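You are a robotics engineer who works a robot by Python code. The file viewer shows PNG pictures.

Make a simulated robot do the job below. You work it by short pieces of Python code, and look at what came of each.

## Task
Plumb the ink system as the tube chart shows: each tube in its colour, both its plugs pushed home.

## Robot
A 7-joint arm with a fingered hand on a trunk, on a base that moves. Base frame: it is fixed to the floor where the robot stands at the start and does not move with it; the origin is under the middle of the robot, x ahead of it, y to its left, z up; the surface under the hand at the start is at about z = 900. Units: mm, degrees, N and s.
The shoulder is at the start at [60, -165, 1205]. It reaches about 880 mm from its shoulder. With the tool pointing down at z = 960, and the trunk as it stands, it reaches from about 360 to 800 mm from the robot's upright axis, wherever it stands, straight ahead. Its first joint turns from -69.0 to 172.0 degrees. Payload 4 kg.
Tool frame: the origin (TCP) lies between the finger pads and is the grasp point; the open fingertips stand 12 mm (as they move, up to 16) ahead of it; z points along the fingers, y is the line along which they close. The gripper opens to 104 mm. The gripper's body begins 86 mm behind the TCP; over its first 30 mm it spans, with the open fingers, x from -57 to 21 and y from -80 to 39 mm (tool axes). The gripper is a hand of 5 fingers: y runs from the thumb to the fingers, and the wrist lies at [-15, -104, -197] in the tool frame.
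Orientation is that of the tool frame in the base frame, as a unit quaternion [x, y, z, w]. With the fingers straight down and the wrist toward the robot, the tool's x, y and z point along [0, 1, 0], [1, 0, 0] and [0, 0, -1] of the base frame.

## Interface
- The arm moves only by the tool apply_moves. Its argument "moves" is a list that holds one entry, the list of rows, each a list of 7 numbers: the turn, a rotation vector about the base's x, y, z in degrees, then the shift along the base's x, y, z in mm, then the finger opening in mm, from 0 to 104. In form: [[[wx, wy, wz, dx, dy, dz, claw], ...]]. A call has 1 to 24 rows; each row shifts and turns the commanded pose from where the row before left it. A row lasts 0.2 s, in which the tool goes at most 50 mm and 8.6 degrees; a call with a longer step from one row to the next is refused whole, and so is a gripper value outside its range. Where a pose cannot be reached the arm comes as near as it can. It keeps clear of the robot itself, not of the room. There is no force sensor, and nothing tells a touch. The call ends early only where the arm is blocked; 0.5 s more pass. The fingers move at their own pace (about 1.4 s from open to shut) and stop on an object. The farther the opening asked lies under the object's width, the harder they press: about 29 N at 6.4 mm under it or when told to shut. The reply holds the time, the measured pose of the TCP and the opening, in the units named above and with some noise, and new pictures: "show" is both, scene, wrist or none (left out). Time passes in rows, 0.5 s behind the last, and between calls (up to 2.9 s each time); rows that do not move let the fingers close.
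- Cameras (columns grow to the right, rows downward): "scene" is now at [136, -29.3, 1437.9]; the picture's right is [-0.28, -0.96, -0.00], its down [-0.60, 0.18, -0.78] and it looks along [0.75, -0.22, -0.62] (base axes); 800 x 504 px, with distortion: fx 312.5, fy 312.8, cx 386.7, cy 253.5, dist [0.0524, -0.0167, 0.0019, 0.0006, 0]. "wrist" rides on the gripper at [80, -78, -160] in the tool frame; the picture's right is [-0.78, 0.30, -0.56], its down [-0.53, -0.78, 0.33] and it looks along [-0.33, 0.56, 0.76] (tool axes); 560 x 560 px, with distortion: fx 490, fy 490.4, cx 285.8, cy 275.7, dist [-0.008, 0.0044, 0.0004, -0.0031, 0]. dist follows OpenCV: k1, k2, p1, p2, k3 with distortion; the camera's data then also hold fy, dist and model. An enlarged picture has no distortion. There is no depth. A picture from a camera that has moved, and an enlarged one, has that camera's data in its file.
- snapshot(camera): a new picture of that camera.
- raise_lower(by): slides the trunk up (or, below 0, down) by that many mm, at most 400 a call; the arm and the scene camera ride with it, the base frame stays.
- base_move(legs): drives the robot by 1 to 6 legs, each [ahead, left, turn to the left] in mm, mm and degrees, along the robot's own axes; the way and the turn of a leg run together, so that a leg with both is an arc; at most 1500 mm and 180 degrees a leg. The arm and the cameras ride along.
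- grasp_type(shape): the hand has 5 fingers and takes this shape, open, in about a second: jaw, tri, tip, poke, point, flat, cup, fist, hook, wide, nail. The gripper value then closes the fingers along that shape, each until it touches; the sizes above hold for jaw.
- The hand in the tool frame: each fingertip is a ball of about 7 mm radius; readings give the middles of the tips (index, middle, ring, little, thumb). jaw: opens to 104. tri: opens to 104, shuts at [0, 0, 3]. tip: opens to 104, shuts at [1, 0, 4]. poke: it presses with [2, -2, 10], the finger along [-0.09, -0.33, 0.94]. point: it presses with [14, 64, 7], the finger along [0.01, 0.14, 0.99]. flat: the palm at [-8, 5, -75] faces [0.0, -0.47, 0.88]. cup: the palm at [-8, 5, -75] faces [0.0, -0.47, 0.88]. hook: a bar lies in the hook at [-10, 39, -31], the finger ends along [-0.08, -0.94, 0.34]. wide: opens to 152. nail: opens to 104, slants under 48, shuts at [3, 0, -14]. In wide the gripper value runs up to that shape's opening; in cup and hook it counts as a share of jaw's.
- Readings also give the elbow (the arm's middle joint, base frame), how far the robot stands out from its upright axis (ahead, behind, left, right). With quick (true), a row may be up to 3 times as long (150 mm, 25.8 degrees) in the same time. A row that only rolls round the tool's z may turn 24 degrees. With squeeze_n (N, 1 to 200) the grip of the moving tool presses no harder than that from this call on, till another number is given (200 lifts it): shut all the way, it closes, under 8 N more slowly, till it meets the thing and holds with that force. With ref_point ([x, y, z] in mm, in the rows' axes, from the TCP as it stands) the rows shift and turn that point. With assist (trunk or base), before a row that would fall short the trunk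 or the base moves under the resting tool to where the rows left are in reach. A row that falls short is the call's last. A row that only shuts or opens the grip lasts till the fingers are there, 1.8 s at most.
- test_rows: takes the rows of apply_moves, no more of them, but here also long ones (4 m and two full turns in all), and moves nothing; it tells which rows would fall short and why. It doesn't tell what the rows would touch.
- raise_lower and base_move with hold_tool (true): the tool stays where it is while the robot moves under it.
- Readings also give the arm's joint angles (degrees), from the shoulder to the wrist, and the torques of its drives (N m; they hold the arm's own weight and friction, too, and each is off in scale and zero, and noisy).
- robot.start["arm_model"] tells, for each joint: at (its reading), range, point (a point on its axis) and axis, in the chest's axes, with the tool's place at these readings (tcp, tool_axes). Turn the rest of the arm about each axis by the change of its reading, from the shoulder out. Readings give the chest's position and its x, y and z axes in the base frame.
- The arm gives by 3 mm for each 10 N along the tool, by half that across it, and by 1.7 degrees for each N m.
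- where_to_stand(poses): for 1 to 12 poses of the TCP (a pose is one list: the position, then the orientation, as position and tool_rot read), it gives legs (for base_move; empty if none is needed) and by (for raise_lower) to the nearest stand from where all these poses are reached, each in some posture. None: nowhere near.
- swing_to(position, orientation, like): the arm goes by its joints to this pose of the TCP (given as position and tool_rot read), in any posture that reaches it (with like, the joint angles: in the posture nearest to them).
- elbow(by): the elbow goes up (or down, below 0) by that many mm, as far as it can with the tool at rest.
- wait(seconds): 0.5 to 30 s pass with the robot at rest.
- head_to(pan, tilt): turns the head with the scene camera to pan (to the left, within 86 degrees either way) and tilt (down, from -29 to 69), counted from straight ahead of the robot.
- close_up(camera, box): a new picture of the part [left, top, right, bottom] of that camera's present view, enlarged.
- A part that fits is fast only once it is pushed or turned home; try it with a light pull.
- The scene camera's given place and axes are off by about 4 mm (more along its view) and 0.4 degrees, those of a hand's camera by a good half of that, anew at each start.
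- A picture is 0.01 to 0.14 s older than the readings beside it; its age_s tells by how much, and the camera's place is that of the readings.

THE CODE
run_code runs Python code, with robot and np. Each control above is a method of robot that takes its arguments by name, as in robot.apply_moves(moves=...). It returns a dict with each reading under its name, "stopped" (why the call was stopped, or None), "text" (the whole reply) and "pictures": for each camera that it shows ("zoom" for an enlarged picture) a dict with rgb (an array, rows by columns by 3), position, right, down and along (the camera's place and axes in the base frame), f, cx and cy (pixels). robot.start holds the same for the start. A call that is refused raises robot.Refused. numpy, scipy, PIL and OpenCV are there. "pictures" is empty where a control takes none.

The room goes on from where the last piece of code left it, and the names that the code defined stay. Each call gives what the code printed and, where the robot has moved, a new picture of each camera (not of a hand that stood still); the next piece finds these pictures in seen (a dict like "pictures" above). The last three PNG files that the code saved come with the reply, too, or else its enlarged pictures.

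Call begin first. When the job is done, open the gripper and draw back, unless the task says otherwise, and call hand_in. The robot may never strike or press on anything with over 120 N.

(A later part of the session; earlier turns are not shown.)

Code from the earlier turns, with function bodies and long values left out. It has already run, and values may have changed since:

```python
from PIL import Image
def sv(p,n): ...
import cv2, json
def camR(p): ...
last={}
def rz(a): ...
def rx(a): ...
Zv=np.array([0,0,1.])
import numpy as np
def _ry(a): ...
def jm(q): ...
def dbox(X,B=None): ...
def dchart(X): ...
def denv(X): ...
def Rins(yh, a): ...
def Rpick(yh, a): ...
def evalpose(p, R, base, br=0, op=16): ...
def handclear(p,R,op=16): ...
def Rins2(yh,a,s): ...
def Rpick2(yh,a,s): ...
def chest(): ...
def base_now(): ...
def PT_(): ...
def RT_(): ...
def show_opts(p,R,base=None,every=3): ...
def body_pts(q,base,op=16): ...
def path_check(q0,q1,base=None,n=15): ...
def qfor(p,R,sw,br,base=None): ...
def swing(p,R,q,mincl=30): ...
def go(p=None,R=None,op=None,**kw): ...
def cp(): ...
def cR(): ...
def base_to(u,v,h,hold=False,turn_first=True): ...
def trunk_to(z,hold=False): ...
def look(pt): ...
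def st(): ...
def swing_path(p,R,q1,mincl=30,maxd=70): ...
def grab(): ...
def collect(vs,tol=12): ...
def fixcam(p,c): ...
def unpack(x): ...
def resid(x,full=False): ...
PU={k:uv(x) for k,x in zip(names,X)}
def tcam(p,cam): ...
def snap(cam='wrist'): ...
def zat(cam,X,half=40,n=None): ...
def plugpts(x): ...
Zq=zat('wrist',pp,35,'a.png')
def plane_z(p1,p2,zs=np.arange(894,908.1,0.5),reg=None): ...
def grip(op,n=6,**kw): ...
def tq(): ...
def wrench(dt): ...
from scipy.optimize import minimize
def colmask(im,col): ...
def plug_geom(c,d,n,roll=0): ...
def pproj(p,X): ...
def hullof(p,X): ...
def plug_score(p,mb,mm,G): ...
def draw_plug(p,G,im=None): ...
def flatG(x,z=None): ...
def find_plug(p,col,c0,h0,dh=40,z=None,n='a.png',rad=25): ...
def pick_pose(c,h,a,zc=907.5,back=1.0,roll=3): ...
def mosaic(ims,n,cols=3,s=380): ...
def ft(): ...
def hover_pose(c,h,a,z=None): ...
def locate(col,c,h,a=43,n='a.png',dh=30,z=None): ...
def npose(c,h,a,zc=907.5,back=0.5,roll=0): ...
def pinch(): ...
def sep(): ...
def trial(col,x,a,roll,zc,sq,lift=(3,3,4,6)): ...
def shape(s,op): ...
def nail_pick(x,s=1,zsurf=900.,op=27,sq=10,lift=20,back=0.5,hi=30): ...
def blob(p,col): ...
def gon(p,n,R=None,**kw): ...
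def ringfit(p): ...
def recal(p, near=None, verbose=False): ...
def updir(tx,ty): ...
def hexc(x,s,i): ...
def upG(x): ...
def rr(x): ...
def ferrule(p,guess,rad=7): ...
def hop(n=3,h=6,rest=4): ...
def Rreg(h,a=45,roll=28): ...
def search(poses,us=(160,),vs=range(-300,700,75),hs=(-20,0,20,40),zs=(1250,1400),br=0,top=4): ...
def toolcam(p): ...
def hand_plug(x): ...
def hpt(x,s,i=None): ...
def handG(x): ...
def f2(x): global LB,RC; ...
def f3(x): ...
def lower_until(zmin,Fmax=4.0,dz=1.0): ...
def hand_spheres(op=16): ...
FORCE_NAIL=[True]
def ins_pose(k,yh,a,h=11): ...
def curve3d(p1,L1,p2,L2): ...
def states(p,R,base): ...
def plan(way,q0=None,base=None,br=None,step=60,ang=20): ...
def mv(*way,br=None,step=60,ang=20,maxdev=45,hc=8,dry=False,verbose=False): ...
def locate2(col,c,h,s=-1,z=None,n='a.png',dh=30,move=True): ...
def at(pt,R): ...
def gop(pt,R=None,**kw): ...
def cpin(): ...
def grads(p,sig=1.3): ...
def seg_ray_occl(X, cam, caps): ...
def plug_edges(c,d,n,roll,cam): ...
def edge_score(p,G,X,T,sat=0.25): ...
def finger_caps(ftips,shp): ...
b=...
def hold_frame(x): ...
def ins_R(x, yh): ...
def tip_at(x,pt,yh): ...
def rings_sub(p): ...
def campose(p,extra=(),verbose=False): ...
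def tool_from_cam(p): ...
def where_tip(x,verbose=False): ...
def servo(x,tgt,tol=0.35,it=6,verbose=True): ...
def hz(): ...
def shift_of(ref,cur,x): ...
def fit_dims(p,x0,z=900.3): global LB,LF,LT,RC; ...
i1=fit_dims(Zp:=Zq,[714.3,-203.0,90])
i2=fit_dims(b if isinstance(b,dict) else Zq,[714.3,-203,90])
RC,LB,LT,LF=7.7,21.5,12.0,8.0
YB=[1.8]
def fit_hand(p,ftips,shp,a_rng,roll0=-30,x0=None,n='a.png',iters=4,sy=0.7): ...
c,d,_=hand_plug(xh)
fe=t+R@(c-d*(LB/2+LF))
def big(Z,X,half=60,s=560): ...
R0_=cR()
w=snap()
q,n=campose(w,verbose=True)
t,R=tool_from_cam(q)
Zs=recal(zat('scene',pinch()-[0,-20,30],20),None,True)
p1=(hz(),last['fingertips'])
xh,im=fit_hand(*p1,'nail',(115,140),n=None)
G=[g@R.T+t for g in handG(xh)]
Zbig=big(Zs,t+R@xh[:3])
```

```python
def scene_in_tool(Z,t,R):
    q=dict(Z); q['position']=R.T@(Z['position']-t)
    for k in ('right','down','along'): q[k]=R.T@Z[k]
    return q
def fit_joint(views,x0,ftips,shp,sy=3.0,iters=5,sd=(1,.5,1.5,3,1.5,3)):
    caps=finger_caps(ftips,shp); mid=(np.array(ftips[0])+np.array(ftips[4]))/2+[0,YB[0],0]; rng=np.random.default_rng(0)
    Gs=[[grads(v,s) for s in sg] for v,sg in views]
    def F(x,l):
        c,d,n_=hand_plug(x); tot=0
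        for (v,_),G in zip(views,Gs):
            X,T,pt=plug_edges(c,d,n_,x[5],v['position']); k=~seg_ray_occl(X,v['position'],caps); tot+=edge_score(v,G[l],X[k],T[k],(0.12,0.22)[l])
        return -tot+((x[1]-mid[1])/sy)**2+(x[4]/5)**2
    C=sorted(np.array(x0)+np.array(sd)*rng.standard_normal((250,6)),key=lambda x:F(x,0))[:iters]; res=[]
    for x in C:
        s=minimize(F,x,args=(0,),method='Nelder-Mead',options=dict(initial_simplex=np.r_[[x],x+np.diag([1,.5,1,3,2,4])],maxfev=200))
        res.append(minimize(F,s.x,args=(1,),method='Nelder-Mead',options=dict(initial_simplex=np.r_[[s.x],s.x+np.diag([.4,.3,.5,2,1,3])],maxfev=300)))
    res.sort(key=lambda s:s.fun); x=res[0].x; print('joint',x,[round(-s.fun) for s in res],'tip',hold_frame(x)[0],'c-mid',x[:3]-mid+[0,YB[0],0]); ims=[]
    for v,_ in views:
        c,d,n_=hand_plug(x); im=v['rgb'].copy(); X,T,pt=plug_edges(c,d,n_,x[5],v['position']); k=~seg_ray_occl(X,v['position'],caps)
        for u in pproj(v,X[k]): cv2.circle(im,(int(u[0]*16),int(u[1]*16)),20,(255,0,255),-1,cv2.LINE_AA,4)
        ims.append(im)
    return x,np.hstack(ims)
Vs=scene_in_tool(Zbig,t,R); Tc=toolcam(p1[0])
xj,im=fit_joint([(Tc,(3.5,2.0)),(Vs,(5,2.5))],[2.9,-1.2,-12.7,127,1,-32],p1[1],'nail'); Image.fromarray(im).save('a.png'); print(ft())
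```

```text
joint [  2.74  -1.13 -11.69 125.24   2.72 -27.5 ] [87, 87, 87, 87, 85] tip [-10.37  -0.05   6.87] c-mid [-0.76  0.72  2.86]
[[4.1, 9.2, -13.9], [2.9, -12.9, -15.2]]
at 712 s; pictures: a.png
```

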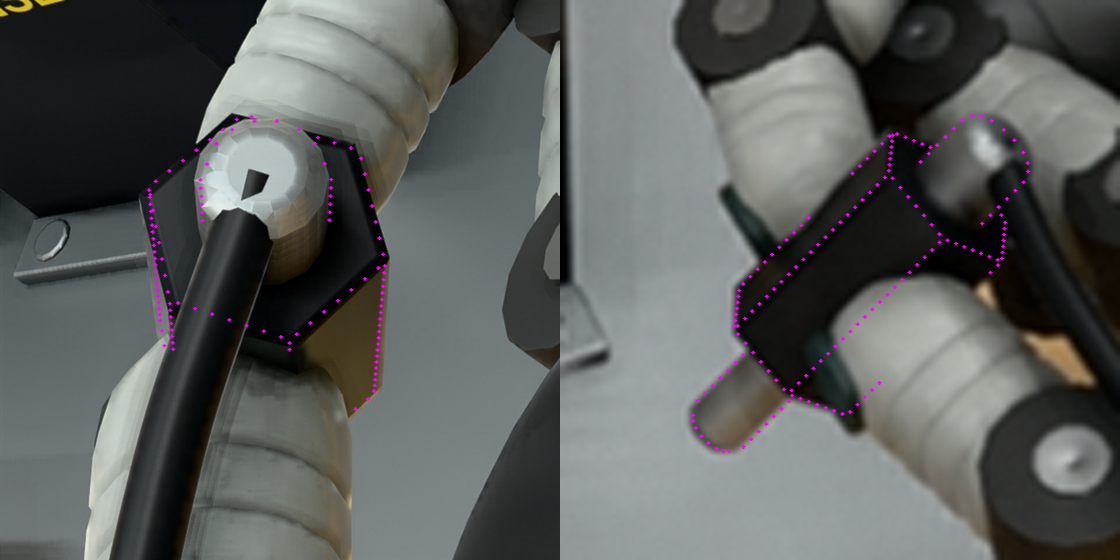

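```python
xh=np.array([2.7,-1.05,-11.8,125.8,2.2,-30]); print(hold_frame(xh))
def descend(x,k,depth=8,dz=1.5,tolsh=0.9,keep=3):
    ref=hz(); t0=tq(); ims=[ref['rgb']]; ok=False
    for i in range(14):
        tip,d,n=where_tip(x); e=PU[k]-tip
        go(cp()+[*(0.5*e[:2] if e[2]<0.5 else (0,0)),-dz]); cur=hz(); tip,d,n=where_tip(x); sh=shift_of(ref,cur,x); print(i,tip-PU[k],'shift',sh,'F',wrench(tq()-t0).round(1),round(sep(),1)); ims.append(cur['rgb'])
        if np.linalg.norm(sh)>tolsh: break
        if tip[2]<PU[k][2]-depth: ok=True; break
    mosaic([ims[0]]+ims[-2:],'a.png',s=300); return ok
k='V_OUT'
go(*tip_at(xh,PU[k]+[0,0,40],0),step=10); go(*tip_at(xh,PU[k]+[0,0,6],0),step=6); e=servo(xh,PU[k]+[0,0,3.5]); ok=descend(xh,k)
```

```text
(array([-10.6 ,  -0.18,   6.64]), array([-0.58,  0.04,  0.81]))
  campose ['V_SUCK', 'V_IN', 'H_GUT', 'H_FEED', 'C_IN'] [ 0.08 -0.78 -0.62 -0.04  0.12 -0.15] rms 0.10
  err [ 1.16 -2.07 -3.81] tilt [-0.4  -0.13] 5
  err [ 0.11 -0.06  0.39] tilt [-0.33 -0.09] 5
0 [0.39 0.12 1.57] shift [ 0.06 -0.19] F [-1.4 -0.6  0.6] 22.1
1 [ 0.25 -0.47 -0.41] shift [ 0.06 -0.12] F [ 1.6 -0.3 -0.5] 22.1
2 [-0.39  0.01 -1.41] shift [-0.37 -0.5 ] F [ 2.   0.  -1.4] 22.1
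3 [-0.28  0.32 -2.56] shift [-0.93 -0.31] F [-1.8 -0.8  3.5] 20.6
at 720 s; pictures: scene, wrist, a.png
```

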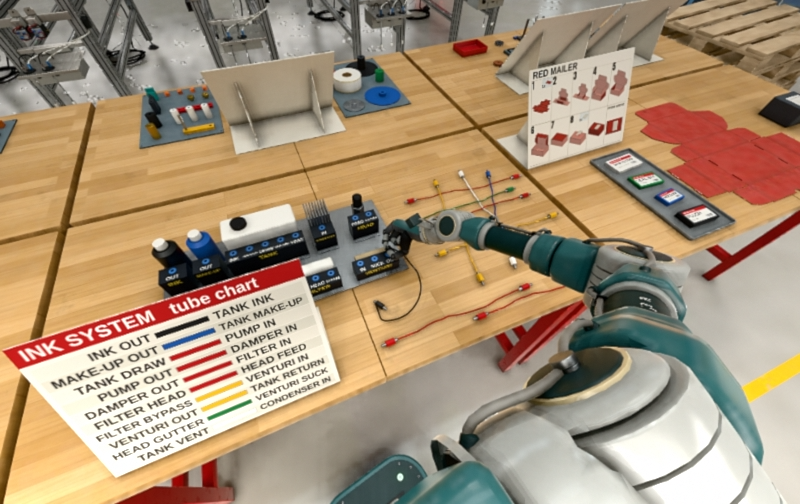

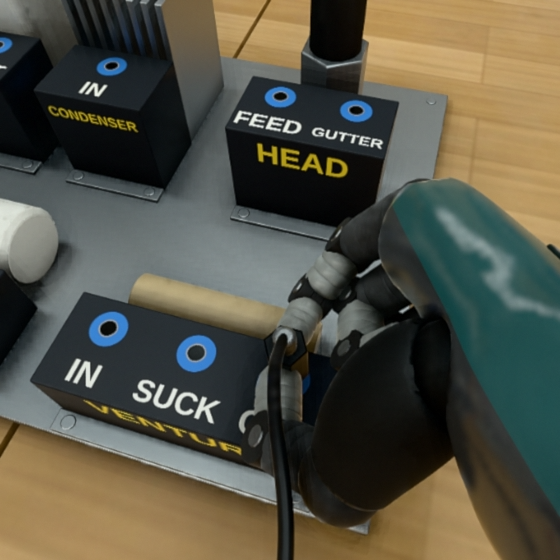

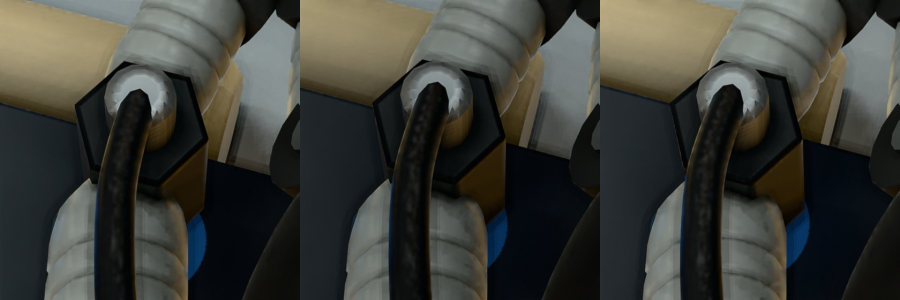

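```python
go(cp()+[0,0,25],step=4); print(ft(),sep())
print([ (b,evalpose(cp(),cR(),b,0)[0][15].round()) for b in [(120,330,-10,1300),(120,330,0,1300)]])
base_to(130,330,-5,hold=True); trunk_to(1270,hold=True); S=look(PU['V_OUT']); st()
w=snap(); q,n=campose(w,verbose=True); t,R=tool_from_cam(q); Zs=recal(zat('scene',pinch()-[0,0,15],20),None,True); p1=(hz(),last['fingertips'])
Zbig=big(Zs,t+R@xh[:3]); xj,im=fit_joint([(toolcam(p1[0]),(3.5,2.0)),(scene_in_tool(Zbig,t,R),(5,2.5))],xh,p1[1],'nail'); Image.fromarray(im).save('a.png')
```

```text
[[3.3, 7.7, -14.2], [2.9, -12.9, -15.2]] 20.6
[((120, 330, -10, 1300), array([ 41.,  42., -18.,  55.,  86., -71., -14.])), ((120, 330, 0, 1300), array([ 26.,  49.,   1.,  61.,  85., -73., -13.]))]
t 732.1 p [682.94 -91.89 972.5 ] cmd [683.82 -93.09 974.  ] op 5.1 J [ 41.  62. -39.  66. 110. -58. -10.] el [ 270. -145. 1152.] base [ 128.  323.   -4. 1269.] 
  campose ['V_SUCK', 'V_IN', 'H_GUT', 'H_FEED', 'C_IN'] [ 0.49  0.49  0.34 -0.01  0.07 -0.06] rms 0.09
recal 5 [-1.09  0.68] [0.2  0.06]
joint [  2.81  -1.12 -11.91 125.67   3.   -32.07] [88, 88, 87, 87, 87] tip [-10.44   0.07   6.55] c-mid [-0.54  0.63  1.89]
at 732 s; pictures: scene, wrist, a.png
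```

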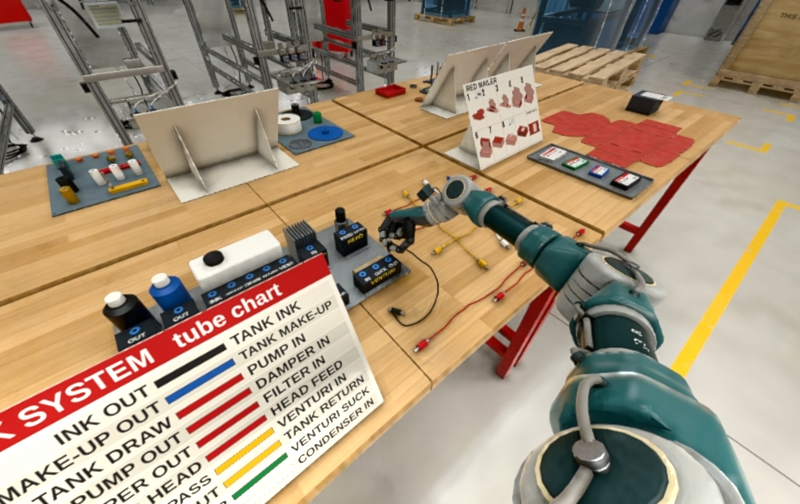

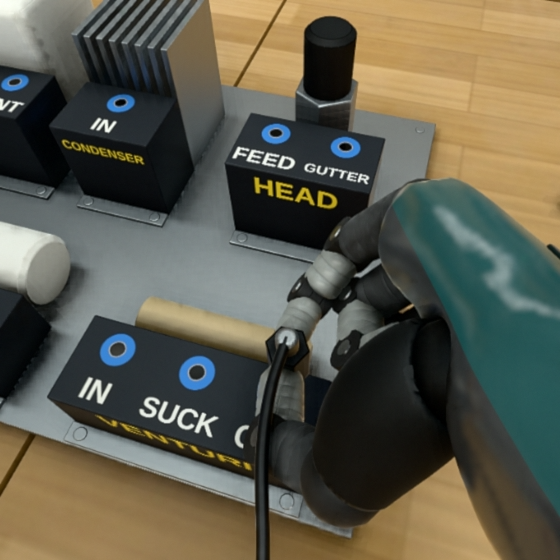

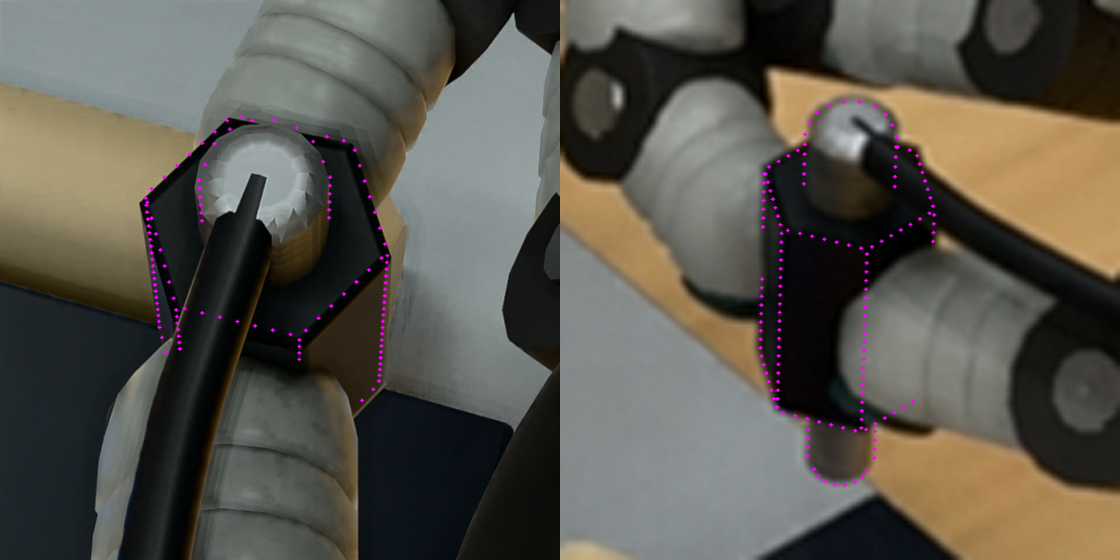

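```python
xh=xj.copy()
def sview(k,half=45,dz=8): Z=recal(zat('scene',PU[k]+[0,0,dz],20),PU[k]); return big(Z,PU[k]+[0,0,dz],half,400)
go(*tip_at(xh,PU[k]+[0,0,6],0),step=6); e=servo(xh,PU[k]+[0,0,3]); ims=[sview(k)['rgb']]; ref=hz(); t0=tq()
for i in range(5):
    go(cp()+[0,0,-1.5]); tip,d,n=where_tip(xh); sh=shift_of(ref,hz(),xh); print(i,tip-PU[k],'shift',sh,'F',wrench(tq()-t0).round(1),round(sep(),1)); ims.append(sview(k)['rgb'])
    if np.linalg.norm(sh)>1.5: break
mosaic(ims,'a.png',s=400)
```

```text
campose ['V_SUCK', 'V_IN', 'H_GUT', 'H_FEED', 'C_IN'] [-0.63 -0.34  0.01 -0.04  0.08 -0.05] rms 0.10
  err [ 0.98 -1.36  0.24] tilt [0.26 0.04] 5
  err [-0.27 -0.05 -0.56] tilt [0.29 0.08] 5
0 [-0.4   0.01  2.09] shift [ 0.   -0.06] F [ 5.2 -1.3 -2.1] 22.3
1 [-0.93  0.04  1.19] shift [ 0.   -0.06] F [ 3.6 -1.1 -1.5] 22.3
2 [-0.98 -0.18 -0.75] shift [0.   0.25] F [ 1.1 -0.6 -0.2] 22.3
3 [-0.8  -0.62 -1.47] shift [0.5  0.25] F [0.1 0.2 0.8] 22.3
4 [-0.3  -0.97 -3.24] shift [ 0.56 -0.37] F [-1.8 -0.6  3. ] 22.3
at 737 s; pictures: scene, wrist, a.png
```

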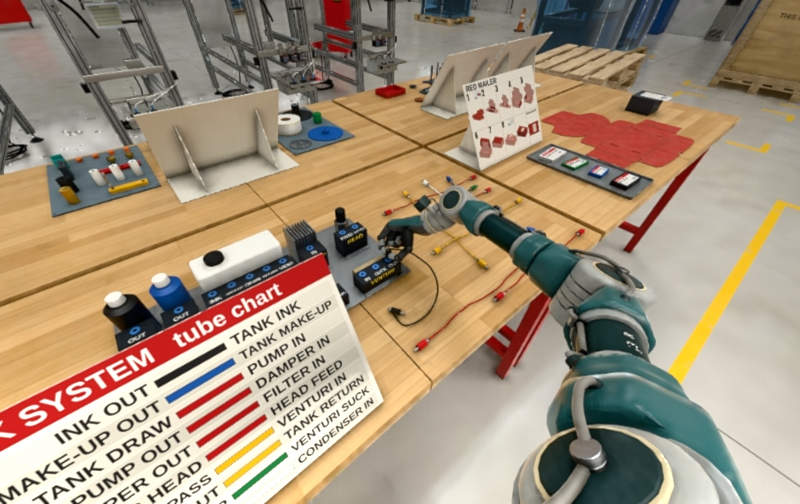

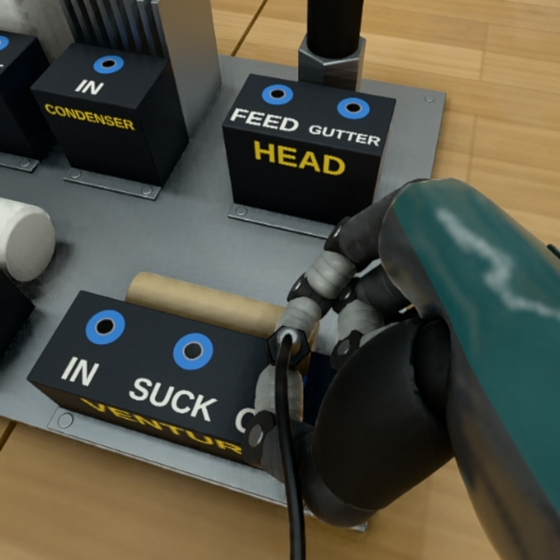

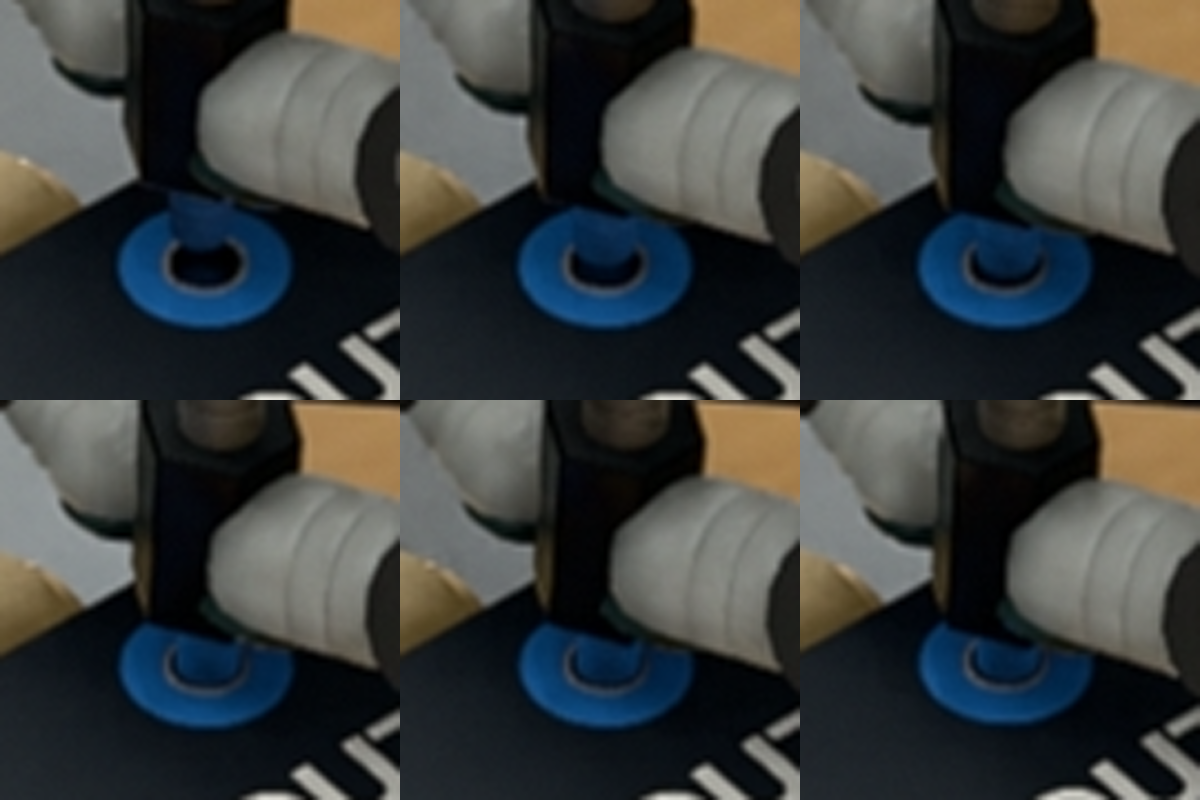

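```python
ims=[]
for i in range(3):
    tip,d,n=where_tip(xh); e=PU[k]-tip
    go(cp()+[0.5*e[0],0.5*e[1],-1.5]); tip,d,n=where_tip(xh); sh=shift_of(ref,hz(),xh); F=wrench(tq()-t0); print(i,tip-PU[k],'shift',sh,'F',F.round(1),round(sep(),1),ft()); ims.append(sview(k,55,12)['rgb'])
    if np.linalg.norm(sh)>1.8 or F[2]>9: break
mosaic(ims,'a.png',s=400)
```

```text
0 [-0.23 -0.46 -3.81] shift [ 0.   -0.62] F [ 1.3 -1.6  2.2] 22.3 [[4.4, 9.4, -13.0], [3.4, -12.9, -14.8]]
1 [ 0.46 -0.44 -4.84] shift [ 0.12 -1.36] F [-1.6 -1.4  3.8] 22.3 [[4.4, 9.4, -13.0], [3.4, -12.9, -14.8]]
2 [ 0.19  0.44 -6.48] shift [-0.93 -1.8 ] F [ 3.6 -1.8  1.7] 22.3 [[4.4, 9.4, -13.0], [3.4, -12.9, -14.8]]
at 738 s; pictures: scene, wrist, a.png
```

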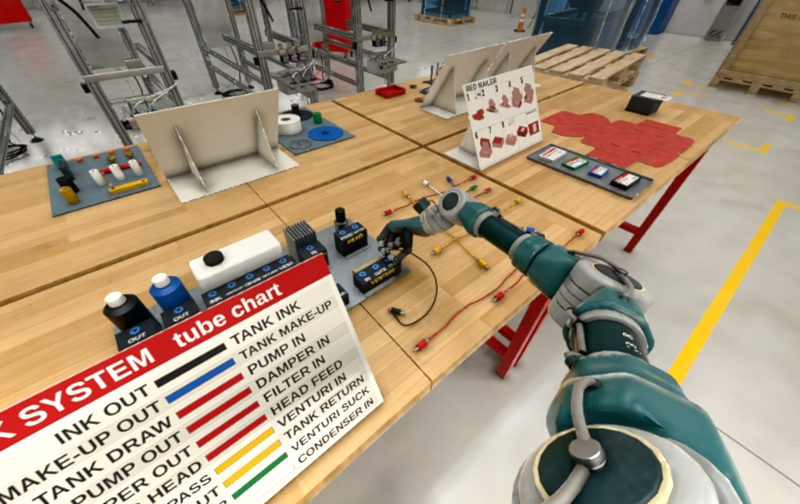

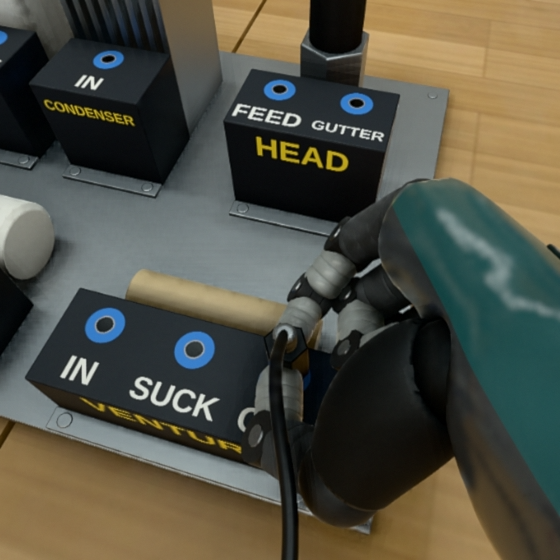

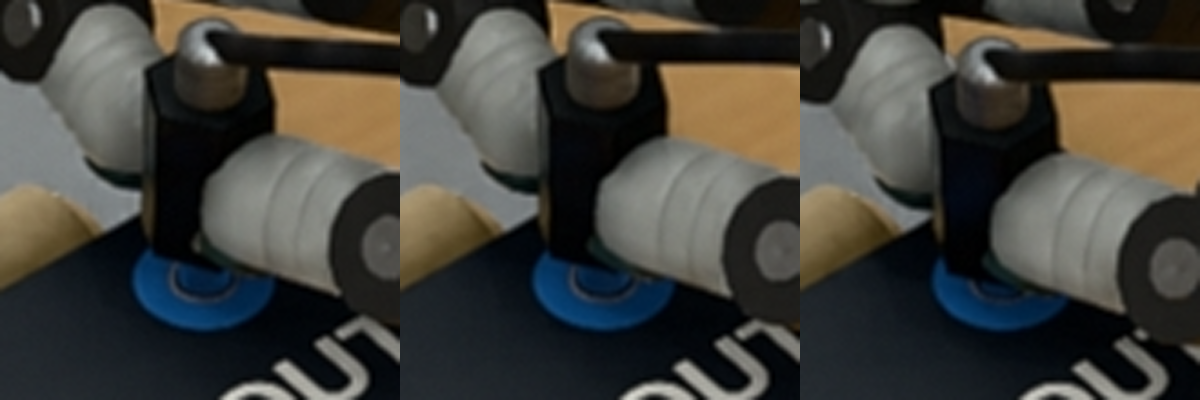

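```python
go(cp()+[0,0,-1]); grip(17,3); grip(24,4); i1=sview(k,60,12)['rgb']
go(cp()+[0,-25,12],step=5); go(cp()+[0,-25,45],step=10); Zs=sview(k,60,15); mosaic([i1,Zs['rgb']],'a.png',cols=2,s=400); st()
```

```text
t 745.1 p [ 683.66 -136.71  998.  ] cmd [ 683.99 -138.92  999.47] op 23.1 J [ 46.  62. -37.  58. 109. -67. -14.] el [ 282. -144. 1164.] base [ 127.  325.   -4. 1269.]
at 745 s; pictures: scene, wrist, a.png
```

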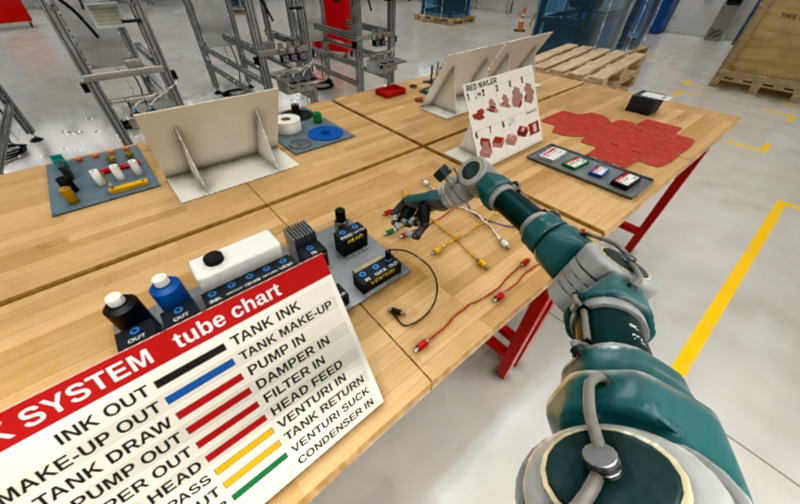

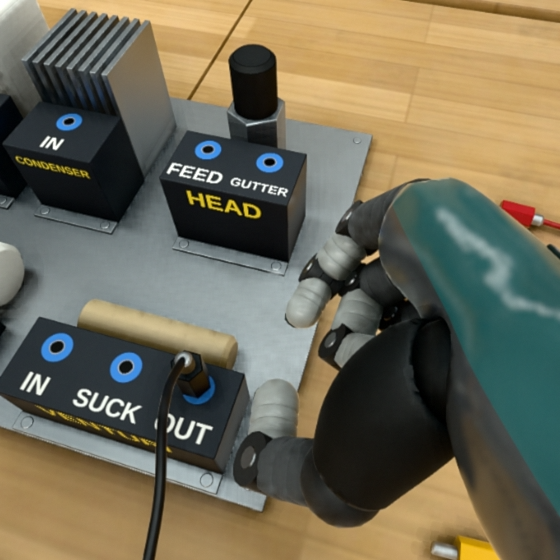

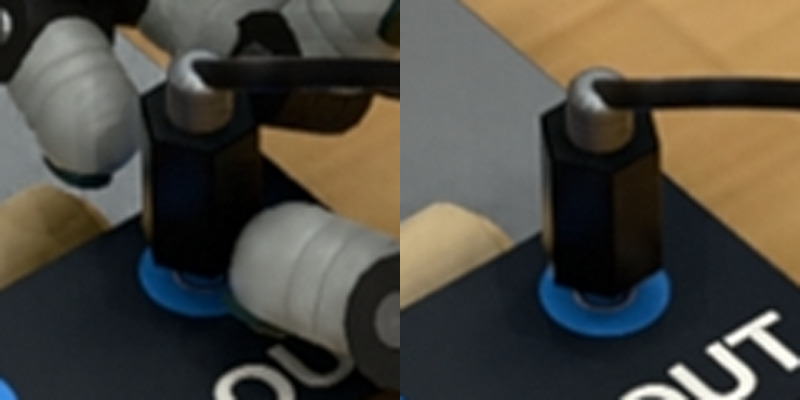

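```python
import inspect
s=snap('scene'); w=snap('wrist'); sv(s,'a.png'); sv(w,'b.png'); Z=zat('scene',PU['V_OUT']+[0,0,15],40,'c.png'); st()
```

```text
t 745.1 p [ 683.66 -136.71  998.  ] cmd [ 683.99 -138.92  999.47] op 23.1 J [ 46.  62. -37.  58. 109. -67. -14.] el [ 282. -144. 1164.] base [ 127.  325.   -4. 1269.]
at 745 s; pictures: a.png, b.png, c.png
```

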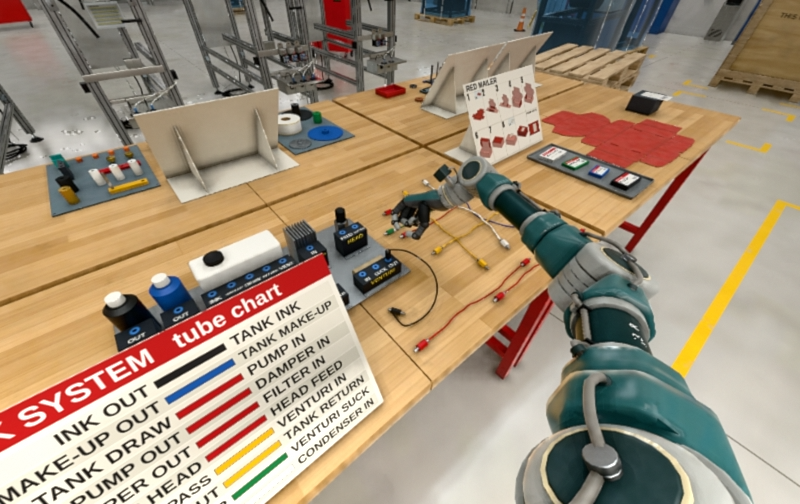

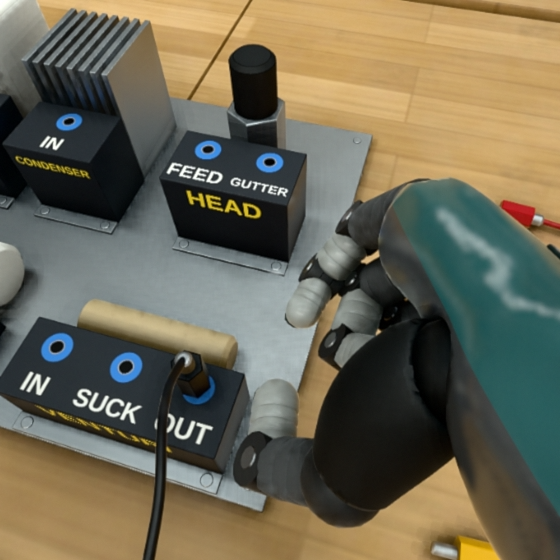

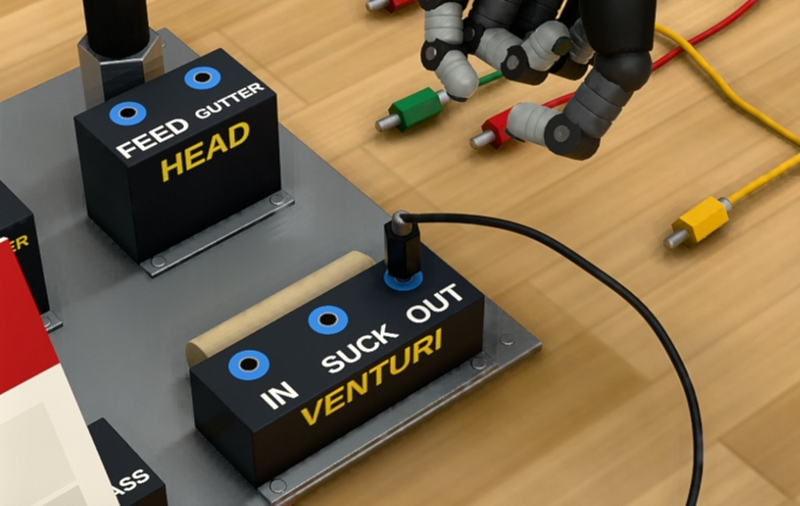

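```python
import time
FORCE_NAIL[0]=False
TPIN=np.array([1.,0,3.])
def tpose(k,yh,a=45,h=17):
    R=Rins(yh,a); P_=PU[k] if isinstance(k,str) else np.array(k,float); return P_+[0,0,h]-R@TPIN,R
t=time.time()
o=search([tpose('V_OUT',60),tpose('T_INK',100),tpose('INK_OUT',100),(np.array([560,-10,893.]),Rpick(0,0)),at([812,-120,960],Rpick(0,0)),ins_pose('V_OUT',0,54)],vs=range(-200,400,75),hs=(0,15,30,45),zs=(1250,1330,1410),top=5)
print(time.time()-t)
```

```text
23.6 (160, 25, 45, 1410)
     (50, (10, 150), [-40, 10, 31, 119, 16, -32, -46])
     (100, (35, 130), [57, 55, -91, 83, 4, -18, 21])
     (110, (80, 135), [72, 31, -111, 60, 8, -17, 36])
     (40, (10, 140), [-41, 13, 9, 123, -14, -59, 55])
     (10, (-30, 130), [1, 14, 51, 93, 12, -67, -6])
     (45, (-30, 100), [-31, 11, 48, 101, 66, -50, 0])
22.9 (160, 100, 45, 1410)
     (50, (-30, 85), [-39, 4, 46, 114, 46, -34, -79])
     (105, (50, 130), [52, 65, -88, 89, -7, -15, 30])
     (105, (80, 130), [67, 44, -103, 74, 3, -19, 32])
     (145, (30, 160), [-26, 79, -49, 122, -17, -66, 135])
     (5, (-30, 150), [3, 16, 64, 88, 17, -68, -20])
     (40, (-30, 180), [-27, 11, 62, 93, 72, -61, -14])
21.6 (160, 100, 30, 1410)
     (45, (-5, 140), [-32, 15, 28, 114, 34, -35, -67])
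     (90, (45, 130), [54, 46, -84, 81, 28, -15, -14])
     (110, (85, 130), [74, 22, -115, 62, 6, -14, 35])
     (40, (5, 140), [-37, 15, 9, 121, -5, -54, 38])
     (5, (-30, 130), [10, 15, 42, 85, 13, -67, -14])
     (30, (-30, 145), [-17, 14, 47, 94, 64, -63, -11])
18.1 (160, 175, 30, 1410)
     (45, (-30, 155), [-32, 13, 42, 108, 55, -39, -91])
     (85, (60, 130), [39, 54, -65, 86, 50, -15, -45])
     (110, (90, 130), [73, 34, -114, 74, -5, -15, 40])
     (135, (15, 150), [-28, 79, -40, 119, -17, -53, 120])
     (5, (-30, 135), [10, 20, 51, 79, 19, -66, -24])
     (20, (-30, 155), [-9, 15, 61, 84, 63, -76, -23])
17.4 (160, 175, 45, 1410)
     (45, (-30, 80), [-34, 1, 62, 107, 65, -44, -103])
     (110, (65, 130), [39, 74, -79, 93, -26, -10, 46])
     (110, (85, 130), [67, 55, -107, 84, -10, -19, 43])
     (60, (40, 180), [-47, -2, 40, 119, 19, -43, 13])
     (15, (-15, 105), [-4, 24, 67, 79, 27, -65, -23])
     (30, (-30, 95), [-21, 14, 76, 82, 71, -74, -25])
1.8152720928192139
at 745 s; pictures: none, as the robot has not moved
```

```python
def chartclear(p,R,op=16): return handclear(p,R,op).min()
def pscore(p,R,base,br=0):
    o=evalpose(np.array(p,float),R,base,br)
    if o is None: return -99
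    q,cl,E=o; s_=np.minimum(np.minimum(jm(q),cl/2),np.abs(q[:,5])*1.5); s_=np.minimum(s_,np.minimum(q[:,3]-15,40)); return np.convolve(np.minimum(s_,30),np.ones(7)/7,'same').max()
YH=list(range(-30,211,20))
for base in [(160,25,45,1410),(160,-80,45,1380)]:
  for a in (45,60):
    print(base,'a',a,'   ',YH)
    for k in PU:
        row=[]
        for yh in YH:
            p,R=tpose(k,yh,a,h=12); s_=pscore(p,R,base); c=chartclear(p,R); row.append('%3d'%s_ if s_>5 and c>1 else ('  x' if s_>5 else '  .'))
        print('%8s'%k,' '.join(row))
```

```text
(160, 25, 45, 1410) a 45     [-30, -10, 10, 30, 50, 70, 90, 110, 130, 150, 170, 190, 210]
 INK_OUT   .   .   .   .   .   5  16  12   x   .   .   .   .
  MU_OUT   .   .   .   .   .  10  19  20  29   x   .   .   .
   T_INK   .   .   x   x   7  11  21  28   x   x   .   .   .
    T_MU   .   .   x   x   7  11  23  29   x   x   .   .   .
  T_DRAW   .   x   x   x   7  11  27  29   x   x   .   .   .
   T_RET   .   x   x   x   7  12  29  29   x   x   .   .   .
  T_VENT   x   x   x   x   x  20  29  29   x   x   .   .   .
    C_IN   x   x   x   x   x  29  29  29  29   x   .   .   .
  H_FEED   x   x  29  29  29  29  29  29  23   .   .   .   .
   H_GUT   x   x   x   x  29  29  29  29  19   .   .   .   .
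    P_IN   .   .   .   .   .   .   .   .   .  11  11   .   .
   P_OUT   .   .   .   .   .   .   .   .   x  17  17   .   .
    D_IN   .   .   .   .   .   .   .   .   x  29  22   .   .
   D_OUT   .   .   .   .   .   .   .   .  15  29  21   .   x
    F_IN   5   .   .   .   .   .   x   x  29  29  16   .   x
  F_HEAD   7   .   .   .   .   x   x  29  29  28  14   .  10
   F_BYP   8   .   .   .   .  26  28  29  29  24  10   .   x
    V_IN   8   .   .   x  24  25  28  29  29  16   .   7  17
  V_SUCK   9   .   x  26  24  24  26  29  26  12   .  10  16
   V_OUT  12   9  26  25  24  24  26  29  21   8   .  14  15
(160, 25, 45, 1410) a 60     [-30, -10, 10, 30, 50, 70, 90, 110, 130, 150, 170, 190, 210]
 INK_OUT   .   .   .   .   x  22  26  28   7   .   .   .   .
  MU_OUT   .   .   x   x   x  26  28  29  29   .   .   .   .
   T_INK   .   x   x   x   x  26  29  29   x   x   .   .   .
    T_MU   .   x   x   x   x  27  29  29   x   x   .   .   .
  T_DRAW   x   x   x   x   x  29  29  29   x   x   .   .   .
   T_RET   x   x   x   x   x  29  29  29   x   x   x   .   .
  T_VENT   x   x   x   x   x  29  29  29   x   x   x   .   .
    C_IN   x   x   x   x   x  29  29  29   x   x   x   .   .
  H_FEED   x   x  29  29  29  29  29  29   x   x   .   .   .
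   H_GUT   x   x   x   x   x  29  29  29  29  12   .   .   .
    P_IN   .   .   .   .   .   .   .   .   x  19  18   .   .
   P_OUT   .   .   .   .   .   .   .   .   x  23  23   5   .
    D_IN   .   .   .   .   .   .   .   .   x  29  29  17   .
   D_OUT   .   .   .   .   .   .   .   .  24  29  29  17   .
    F_IN   .   .   .   .   .   .  14  29  29  29  29  14   .
  F_HEAD   .   .   .   .   .  16  29  29  29  29  26  12   .
   F_BYP   .   .   .   .   x  26  29  29  29  29  23   9   .
    V_IN   .   .   x  24  23  26  29  29  29  29  16   .   .
  V_SUCK   9  10  26  23  24  27  29  29  29  25  12   .   7
   V_OUT  18  25  26  23  25  27  29  29  27  21   8   .  11
(160, -80, 45, 1380) a 45     [-30, -10, 10, 30, 50, 70, 90, 110, 130, 150, 170, 190, 210]
 INK_OUT   .   .   .   .   .   .   .   8   .   .   .   .   .
  MU_OUT   .   .   .   .   .   .  15  23  27   .   .   .   .
   T_INK   .   .   .   .   .   8  21  29   x   x   .   .   .
    T_MU   .   .   .   .   5  11  24  29   x   x   .   .   .
  T_DRAW   .   .   .   x   7  12  27  29   x   x   .   .   .
   T_RET   .   .   x   x   8  12  29  29   x   x   .   .   .
  T_VENT   .   x   x   x   x  20  29  29   x   x   x   .   .
    C_IN   x   x   x   x   x  29  29  29  29   x   .   .   .
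  H_FEED   x   x  27  29  29  29  29  29  29   x   .   .   .
   H_GUT   x   x   x   x  29  29  29  29  29  16   .   .   .
    P_IN   .   .   .   .   .   .   .   .   .   8   .   .   .
   P_OUT   .   .   .   .   .   .   .   .   .  18  15   .   .
    D_IN   .   .   .   .   .   .   .   .   x  29  27   .   .
   D_OUT   .   .   .   .   .   .   .   .  15  29  28   8   .
    F_IN   .   .   .   .   .   .   x   x  29  29  26   9   .
  F_HEAD   .   .   .   .   .   x   x  29  29  29  24   8   .
   F_BYP   5   .   .   .   .  28  27  29  29  29  22   7   x
    V_IN   8   .   .   x  25  22  24  29  29  29  16   .   9
  V_SUCK   7   .   x  27  22  21  23  29  29  26  12   .  11
   V_OUT   8   9  22  24  20  20  24  29  29  22   9   .  14
(160, -80, 45, 1380) a 60     [-30, -10, 10, 30, 50, 70, 90, 110, 130, 150, 170, 190, 210]
 INK_OUT   .   .   .   .   .   .   .   .   .   .   .   .   .
  MU_OUT   .   .   .   .   x  20  27  27   .   .   .   .   .
   T_INK   .   .   .   x   x  25  29  29   x   .   .   .   .
    T_MU   .   .   x   x   x  28  29  29   x   x   .   .   .
  T_DRAW   .   .   x   x   x  29  29  29   x   x   .   .   .
   T_RET   .   x   x   x   x  29  29  29   x   x   .   .   .
  T_VENT   x   x   x   x   x  29  29  29   x   x   x   .   .
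    C_IN   x   x   x   x   x  29  29  29   x   x   x   .   .
  H_FEED   x   x  29  29  29  29  29  29   x   x   x   .   .
   H_GUT   x   x   x   x   x  29  29  29  29  25   7   .   .
    P_IN   .   .   .   .   .   .   .   .   x   8   .   .   .
   P_OUT   .   .   .   .   .   .   .   .   x  19   .   .   .
    D_IN   .   .   .   .   .   .   .   .   x  29  29  12   .
   D_OUT   .   .   .   .   .   .   .   .  24  29  29  19   .
    F_IN   .   .   .   .   .   .  14  29  29  29  29  20   .
  F_HEAD   .   .   .   .   .  16  29  29  29  29  29  19   .
   F_BYP   .   .   .   .   x  27  29  29  29  29  29  18   .
    V_IN   .   .   x  26  23  23  26  29  29  29  27  13   .
  V_SUCK   8  10  23  23  20  21  26  29  29  29  24  10   .
   V_OUT  12  17  24  21  19  21  26  29  29  29  20   7   .
at 745 s; pictures: none, as the robot has not moved
```

```python
trunk_to(1410); st()
base_to(157,25,45,turn_first=False); st()
look(PU['V_OUT']); shape('tip',34); st(); print(ft())
```

```text
t 747.3 p [ 684.67 -135.71 1136.8 ] cmd [ 684.67 -135.71 1136.8 ] op 23.1 J [ 47.  62. -38.  57. 110. -66. -14.] el [ 282. -146. 1306.] base [ 126.  322.   -4. 1411.] 
t 752.1 p [ 874.51  133.12 1138.1 ] cmd [ 874.51  133.12 1138.1 ] op 23.1 J [ 47.  62. -38.  58. 110. -66. -14.] el [ 610. -168. 1303.] base [ 161.   29.   43. 1412.] 
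t 757.5 p [ 874.58  132.91 1138.1 ] cmd [ 874.51  133.12 1138.1 ] op 35.1 J [ 47.  62. -38.  57. 110. -66. -14.] el [ 612. -168. 1306.] base [ 161.   28.   43. 1410.] 
[[-0.6, 24.3, 4.3], [0.0, -24.7, 3.7]]
at 758 s; pictures: scene, wrist
```

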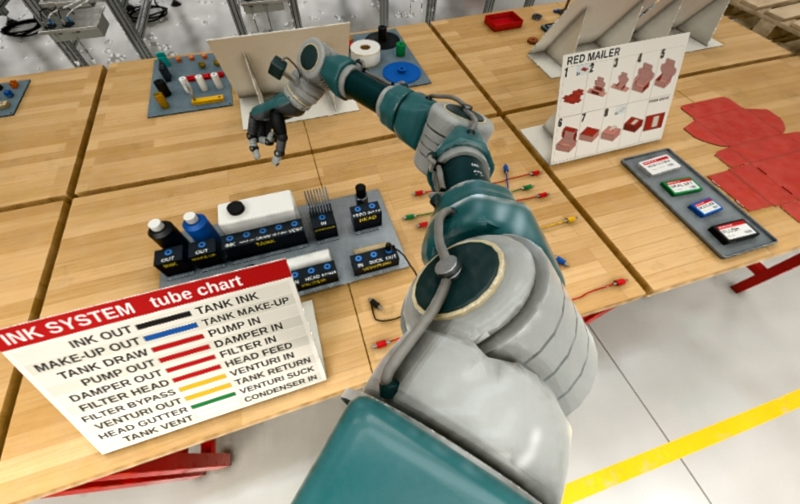

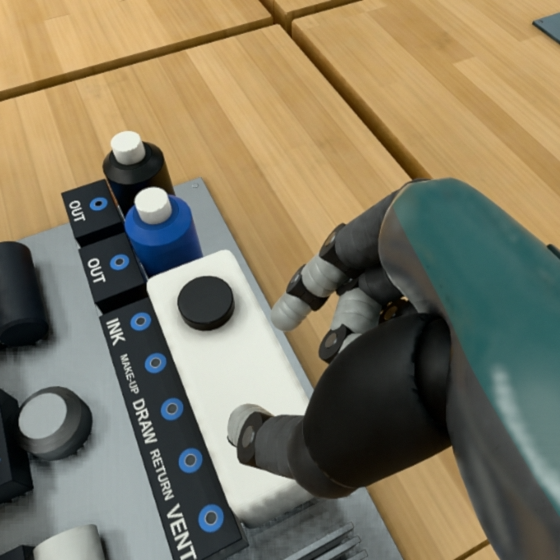

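```python
def up_plug(x,k):
    # x: du,dv at the port's top, depth, tilt u, tilt v (of the downward axis), roll
    d=updir(x[3],x[4]); n=np.cross(d,[0,1,0]); n/=np.linalg.norm(n); tip=PU[k]+[x[0],x[1],0]+d*x[2]
    return tip-d*(LT+LB/2),d,n
def caps_world(t,R,shp=None):
    return [(t+R@a,t+R@b,r) for a,b,r in finger_caps(last['fingertips'],shp or last['shape'])]
def dots(p,X,im=None,col=(255,0,255)):
    im=p['rgb'].copy() if im is None else im
    for u in pproj(p,X): cv2.circle(im,(int(u[0]*16),int(u[1]*16)),18,col,-1,cv2.LINE_AA,4)
    return im
def wzoom(X,half=32):
    # an enlarged wrist picture, its place mended by the rings in the whole picture
    w=snap(); q,n=campose(w); Z=zat('wrist',X,half); M=camR(q).T@camR(w)
    Z=dict(Z); Z['position']=q['position']+(Z['position']-w['position'])*0
    dirs={k_:M@Z[k_] for k_ in ('right','down','along')}; Z.update(dirs); t,R=tool_from_cam(q)
    return Z,t,R,n
def fit_up(k,d0=6,dsd=3,roll0=None,views=None):
    Z,t,R,nr=wzoom(PU[k]+[0,0,15]); caps=caps_world(t,R); rng=np.random.default_rng(0); G=[grads(Z,3.5),grads(Z,1.5)]
    def E(x):
        c,d,n=up_plug(x,k); X,T,pt=plug_edges(c,d,n,x[5],Z['position']); m=~seg_ray_occl(X,Z['position'],caps)&(X[:,2]>PU[k][2]+0.3); return X[m],T[m]
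    def F(x,l):
        X,T=E(x); return -edge_score(Z,G[l],X,T,(0.12,0.22)[l])+(x[0]/0.45)**2+(x[1]/0.45)**2+(x[3]/6)**2+(x[4]/6)**2+max(x[2]-12.5,0)**2*5
    C=np.array([0,0,d0,0,0,0.])+np.array([.3,.3,dsd,3,3,0])*rng.standard_normal((300,6)); C[:,5]=rng.uniform(0,60,300) if roll0 is None else roll0+4*rng.standard_normal(300)
    res=[]
    for x in sorted(C,key=lambda x:F(x,0))[:4]:
        s=minimize(F,x,args=(0,),method='Nelder-Mead',options=dict(initial_simplex=np.r_[[x],x+np.diag([.4,.4,1,2,2,6])],maxfev=200))
        res.append(minimize(F,s.x,args=(1,),method='Nelder-Mead',options=dict(initial_simplex=np.r_[[s.x],s.x+np.diag([.3,.3,.5,1,1,3])],maxfev=300)))
    res.sort(key=lambda s:s.fun); x=res[0].x; print('standing',k,x,[round(-s.fun) for s in res],'rings',nr,'tool err',t-cp())
    return x,t-cp(),dots(Z,E(x)[0])
p,R=tpose('V_OUT',120,60,h=17+40)
mv((np.array([780,0,1100.]),Rins(70,60)),(p+[0,0,30],R),br=0); go(p,R); st()
x,te,im=fit_up('V_OUT'); Image.fromarray(im).save('a.png')
```

```text
plan n 7 cost 136 dev 8 clear 81 minjm 26 qend [ -31.   31.   50.  104.   88.  -87. -116.]
t 767.1 p [682.2  -94.12 996.8 ] cmd [681.99 -93.63 997.96] op 35.1 J [ -30.   30.   47.  100.   87.  -84. -120.] el [ 340. -273. 1157.] base [ 158.   26.   43. 1410.] 
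standing V_OUT [ 0.11 -0.09  5.79 -0.16 -1.38 26.92] [85, 85, 85, 85] rings 5 tool err [ 1.62 -1.36 -2.75]
at 767 s; pictures: scene, wrist, a.png
```

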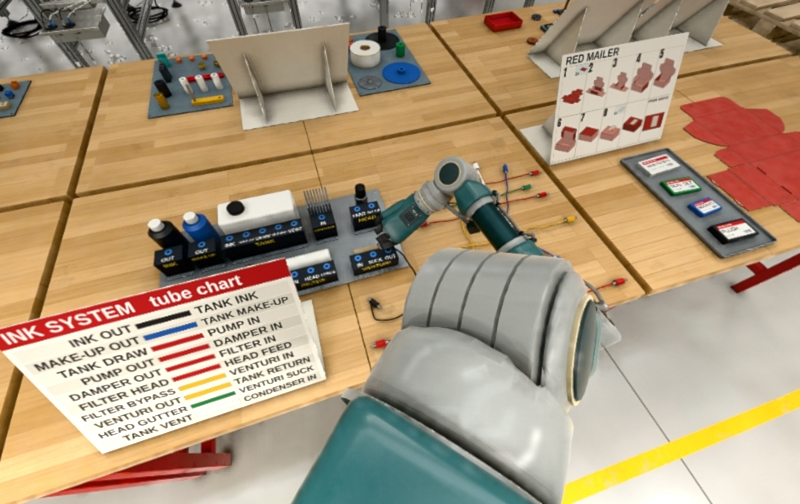

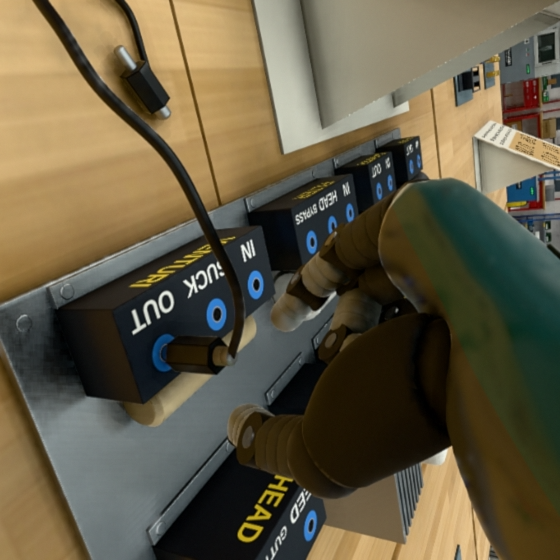

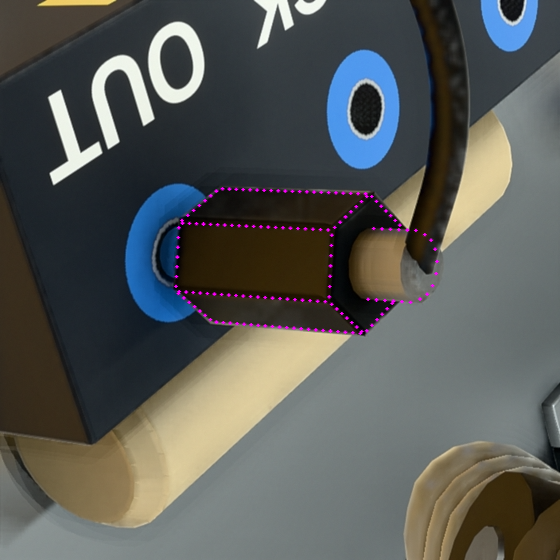

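```python
def tool_now():
    w=snap(); q,n=campose(w); t,R=tool_from_cam(q); return t,R,n
def servo_pt(pt_tool,tgt,tol=0.35,it=5,verbose=True):
    for i in range(it):
        t,R,n=tool_now(); e=np.array(tgt)-(t+R@pt_tool)
        if verbose: print('  err',e,n)
        if np.linalg.norm(e[:2])<tol and abs(e[2])<0.8: break
        go(cp()+e*0.9,step=5)
    return e
YB[0]=0.7
c,d,n=up_plug(x,'V_OUT'); R=Rins(123,60); TP=np.array([0.3,0.7,3.5])
grip(26,4)
go(c+[0,0,25]-R@TP-te,R,step=10); go(c+[0,0,1]-R@TP-te,R,step=6); servo_pt(TP,c+[0,0,1]); i0=hz()['rgb']
grip(17,4); i1=hz()['rgb']; print(ft())
grip(0,8,squeeze_n=5); print(ft(),sep()); i2=hz()['rgb']
x2,te,im=fit_up('V_OUT',roll0=x[5]); mosaic([i0,i1,i2,im],'a.png',cols=2,s=450)
```

```text
err [ 2.54 -1.9   0.09] 0
  err [-1.42  0.2  -1.09] 0
  err [ 0.9   1.27 -0.65] 0
  err [2.2  1.17 0.95] 0
  err [-0.43 -1.44 -1.47] 0
[[0.6, 12.4, 4.2], [-0.4, -12.8, 2.5]]
[[1.3, 12.2, 3.5], [1.0, -13.0, 2.0]] 25.2
standing V_OUT [-0.74  0.82  7.7   0.21 -1.45 26.97] [66, 64, 63, 62] rings 0 tool err [-1.7  -1.15 -1.37]
at 777 s; pictures: scene, wrist, a.png
```

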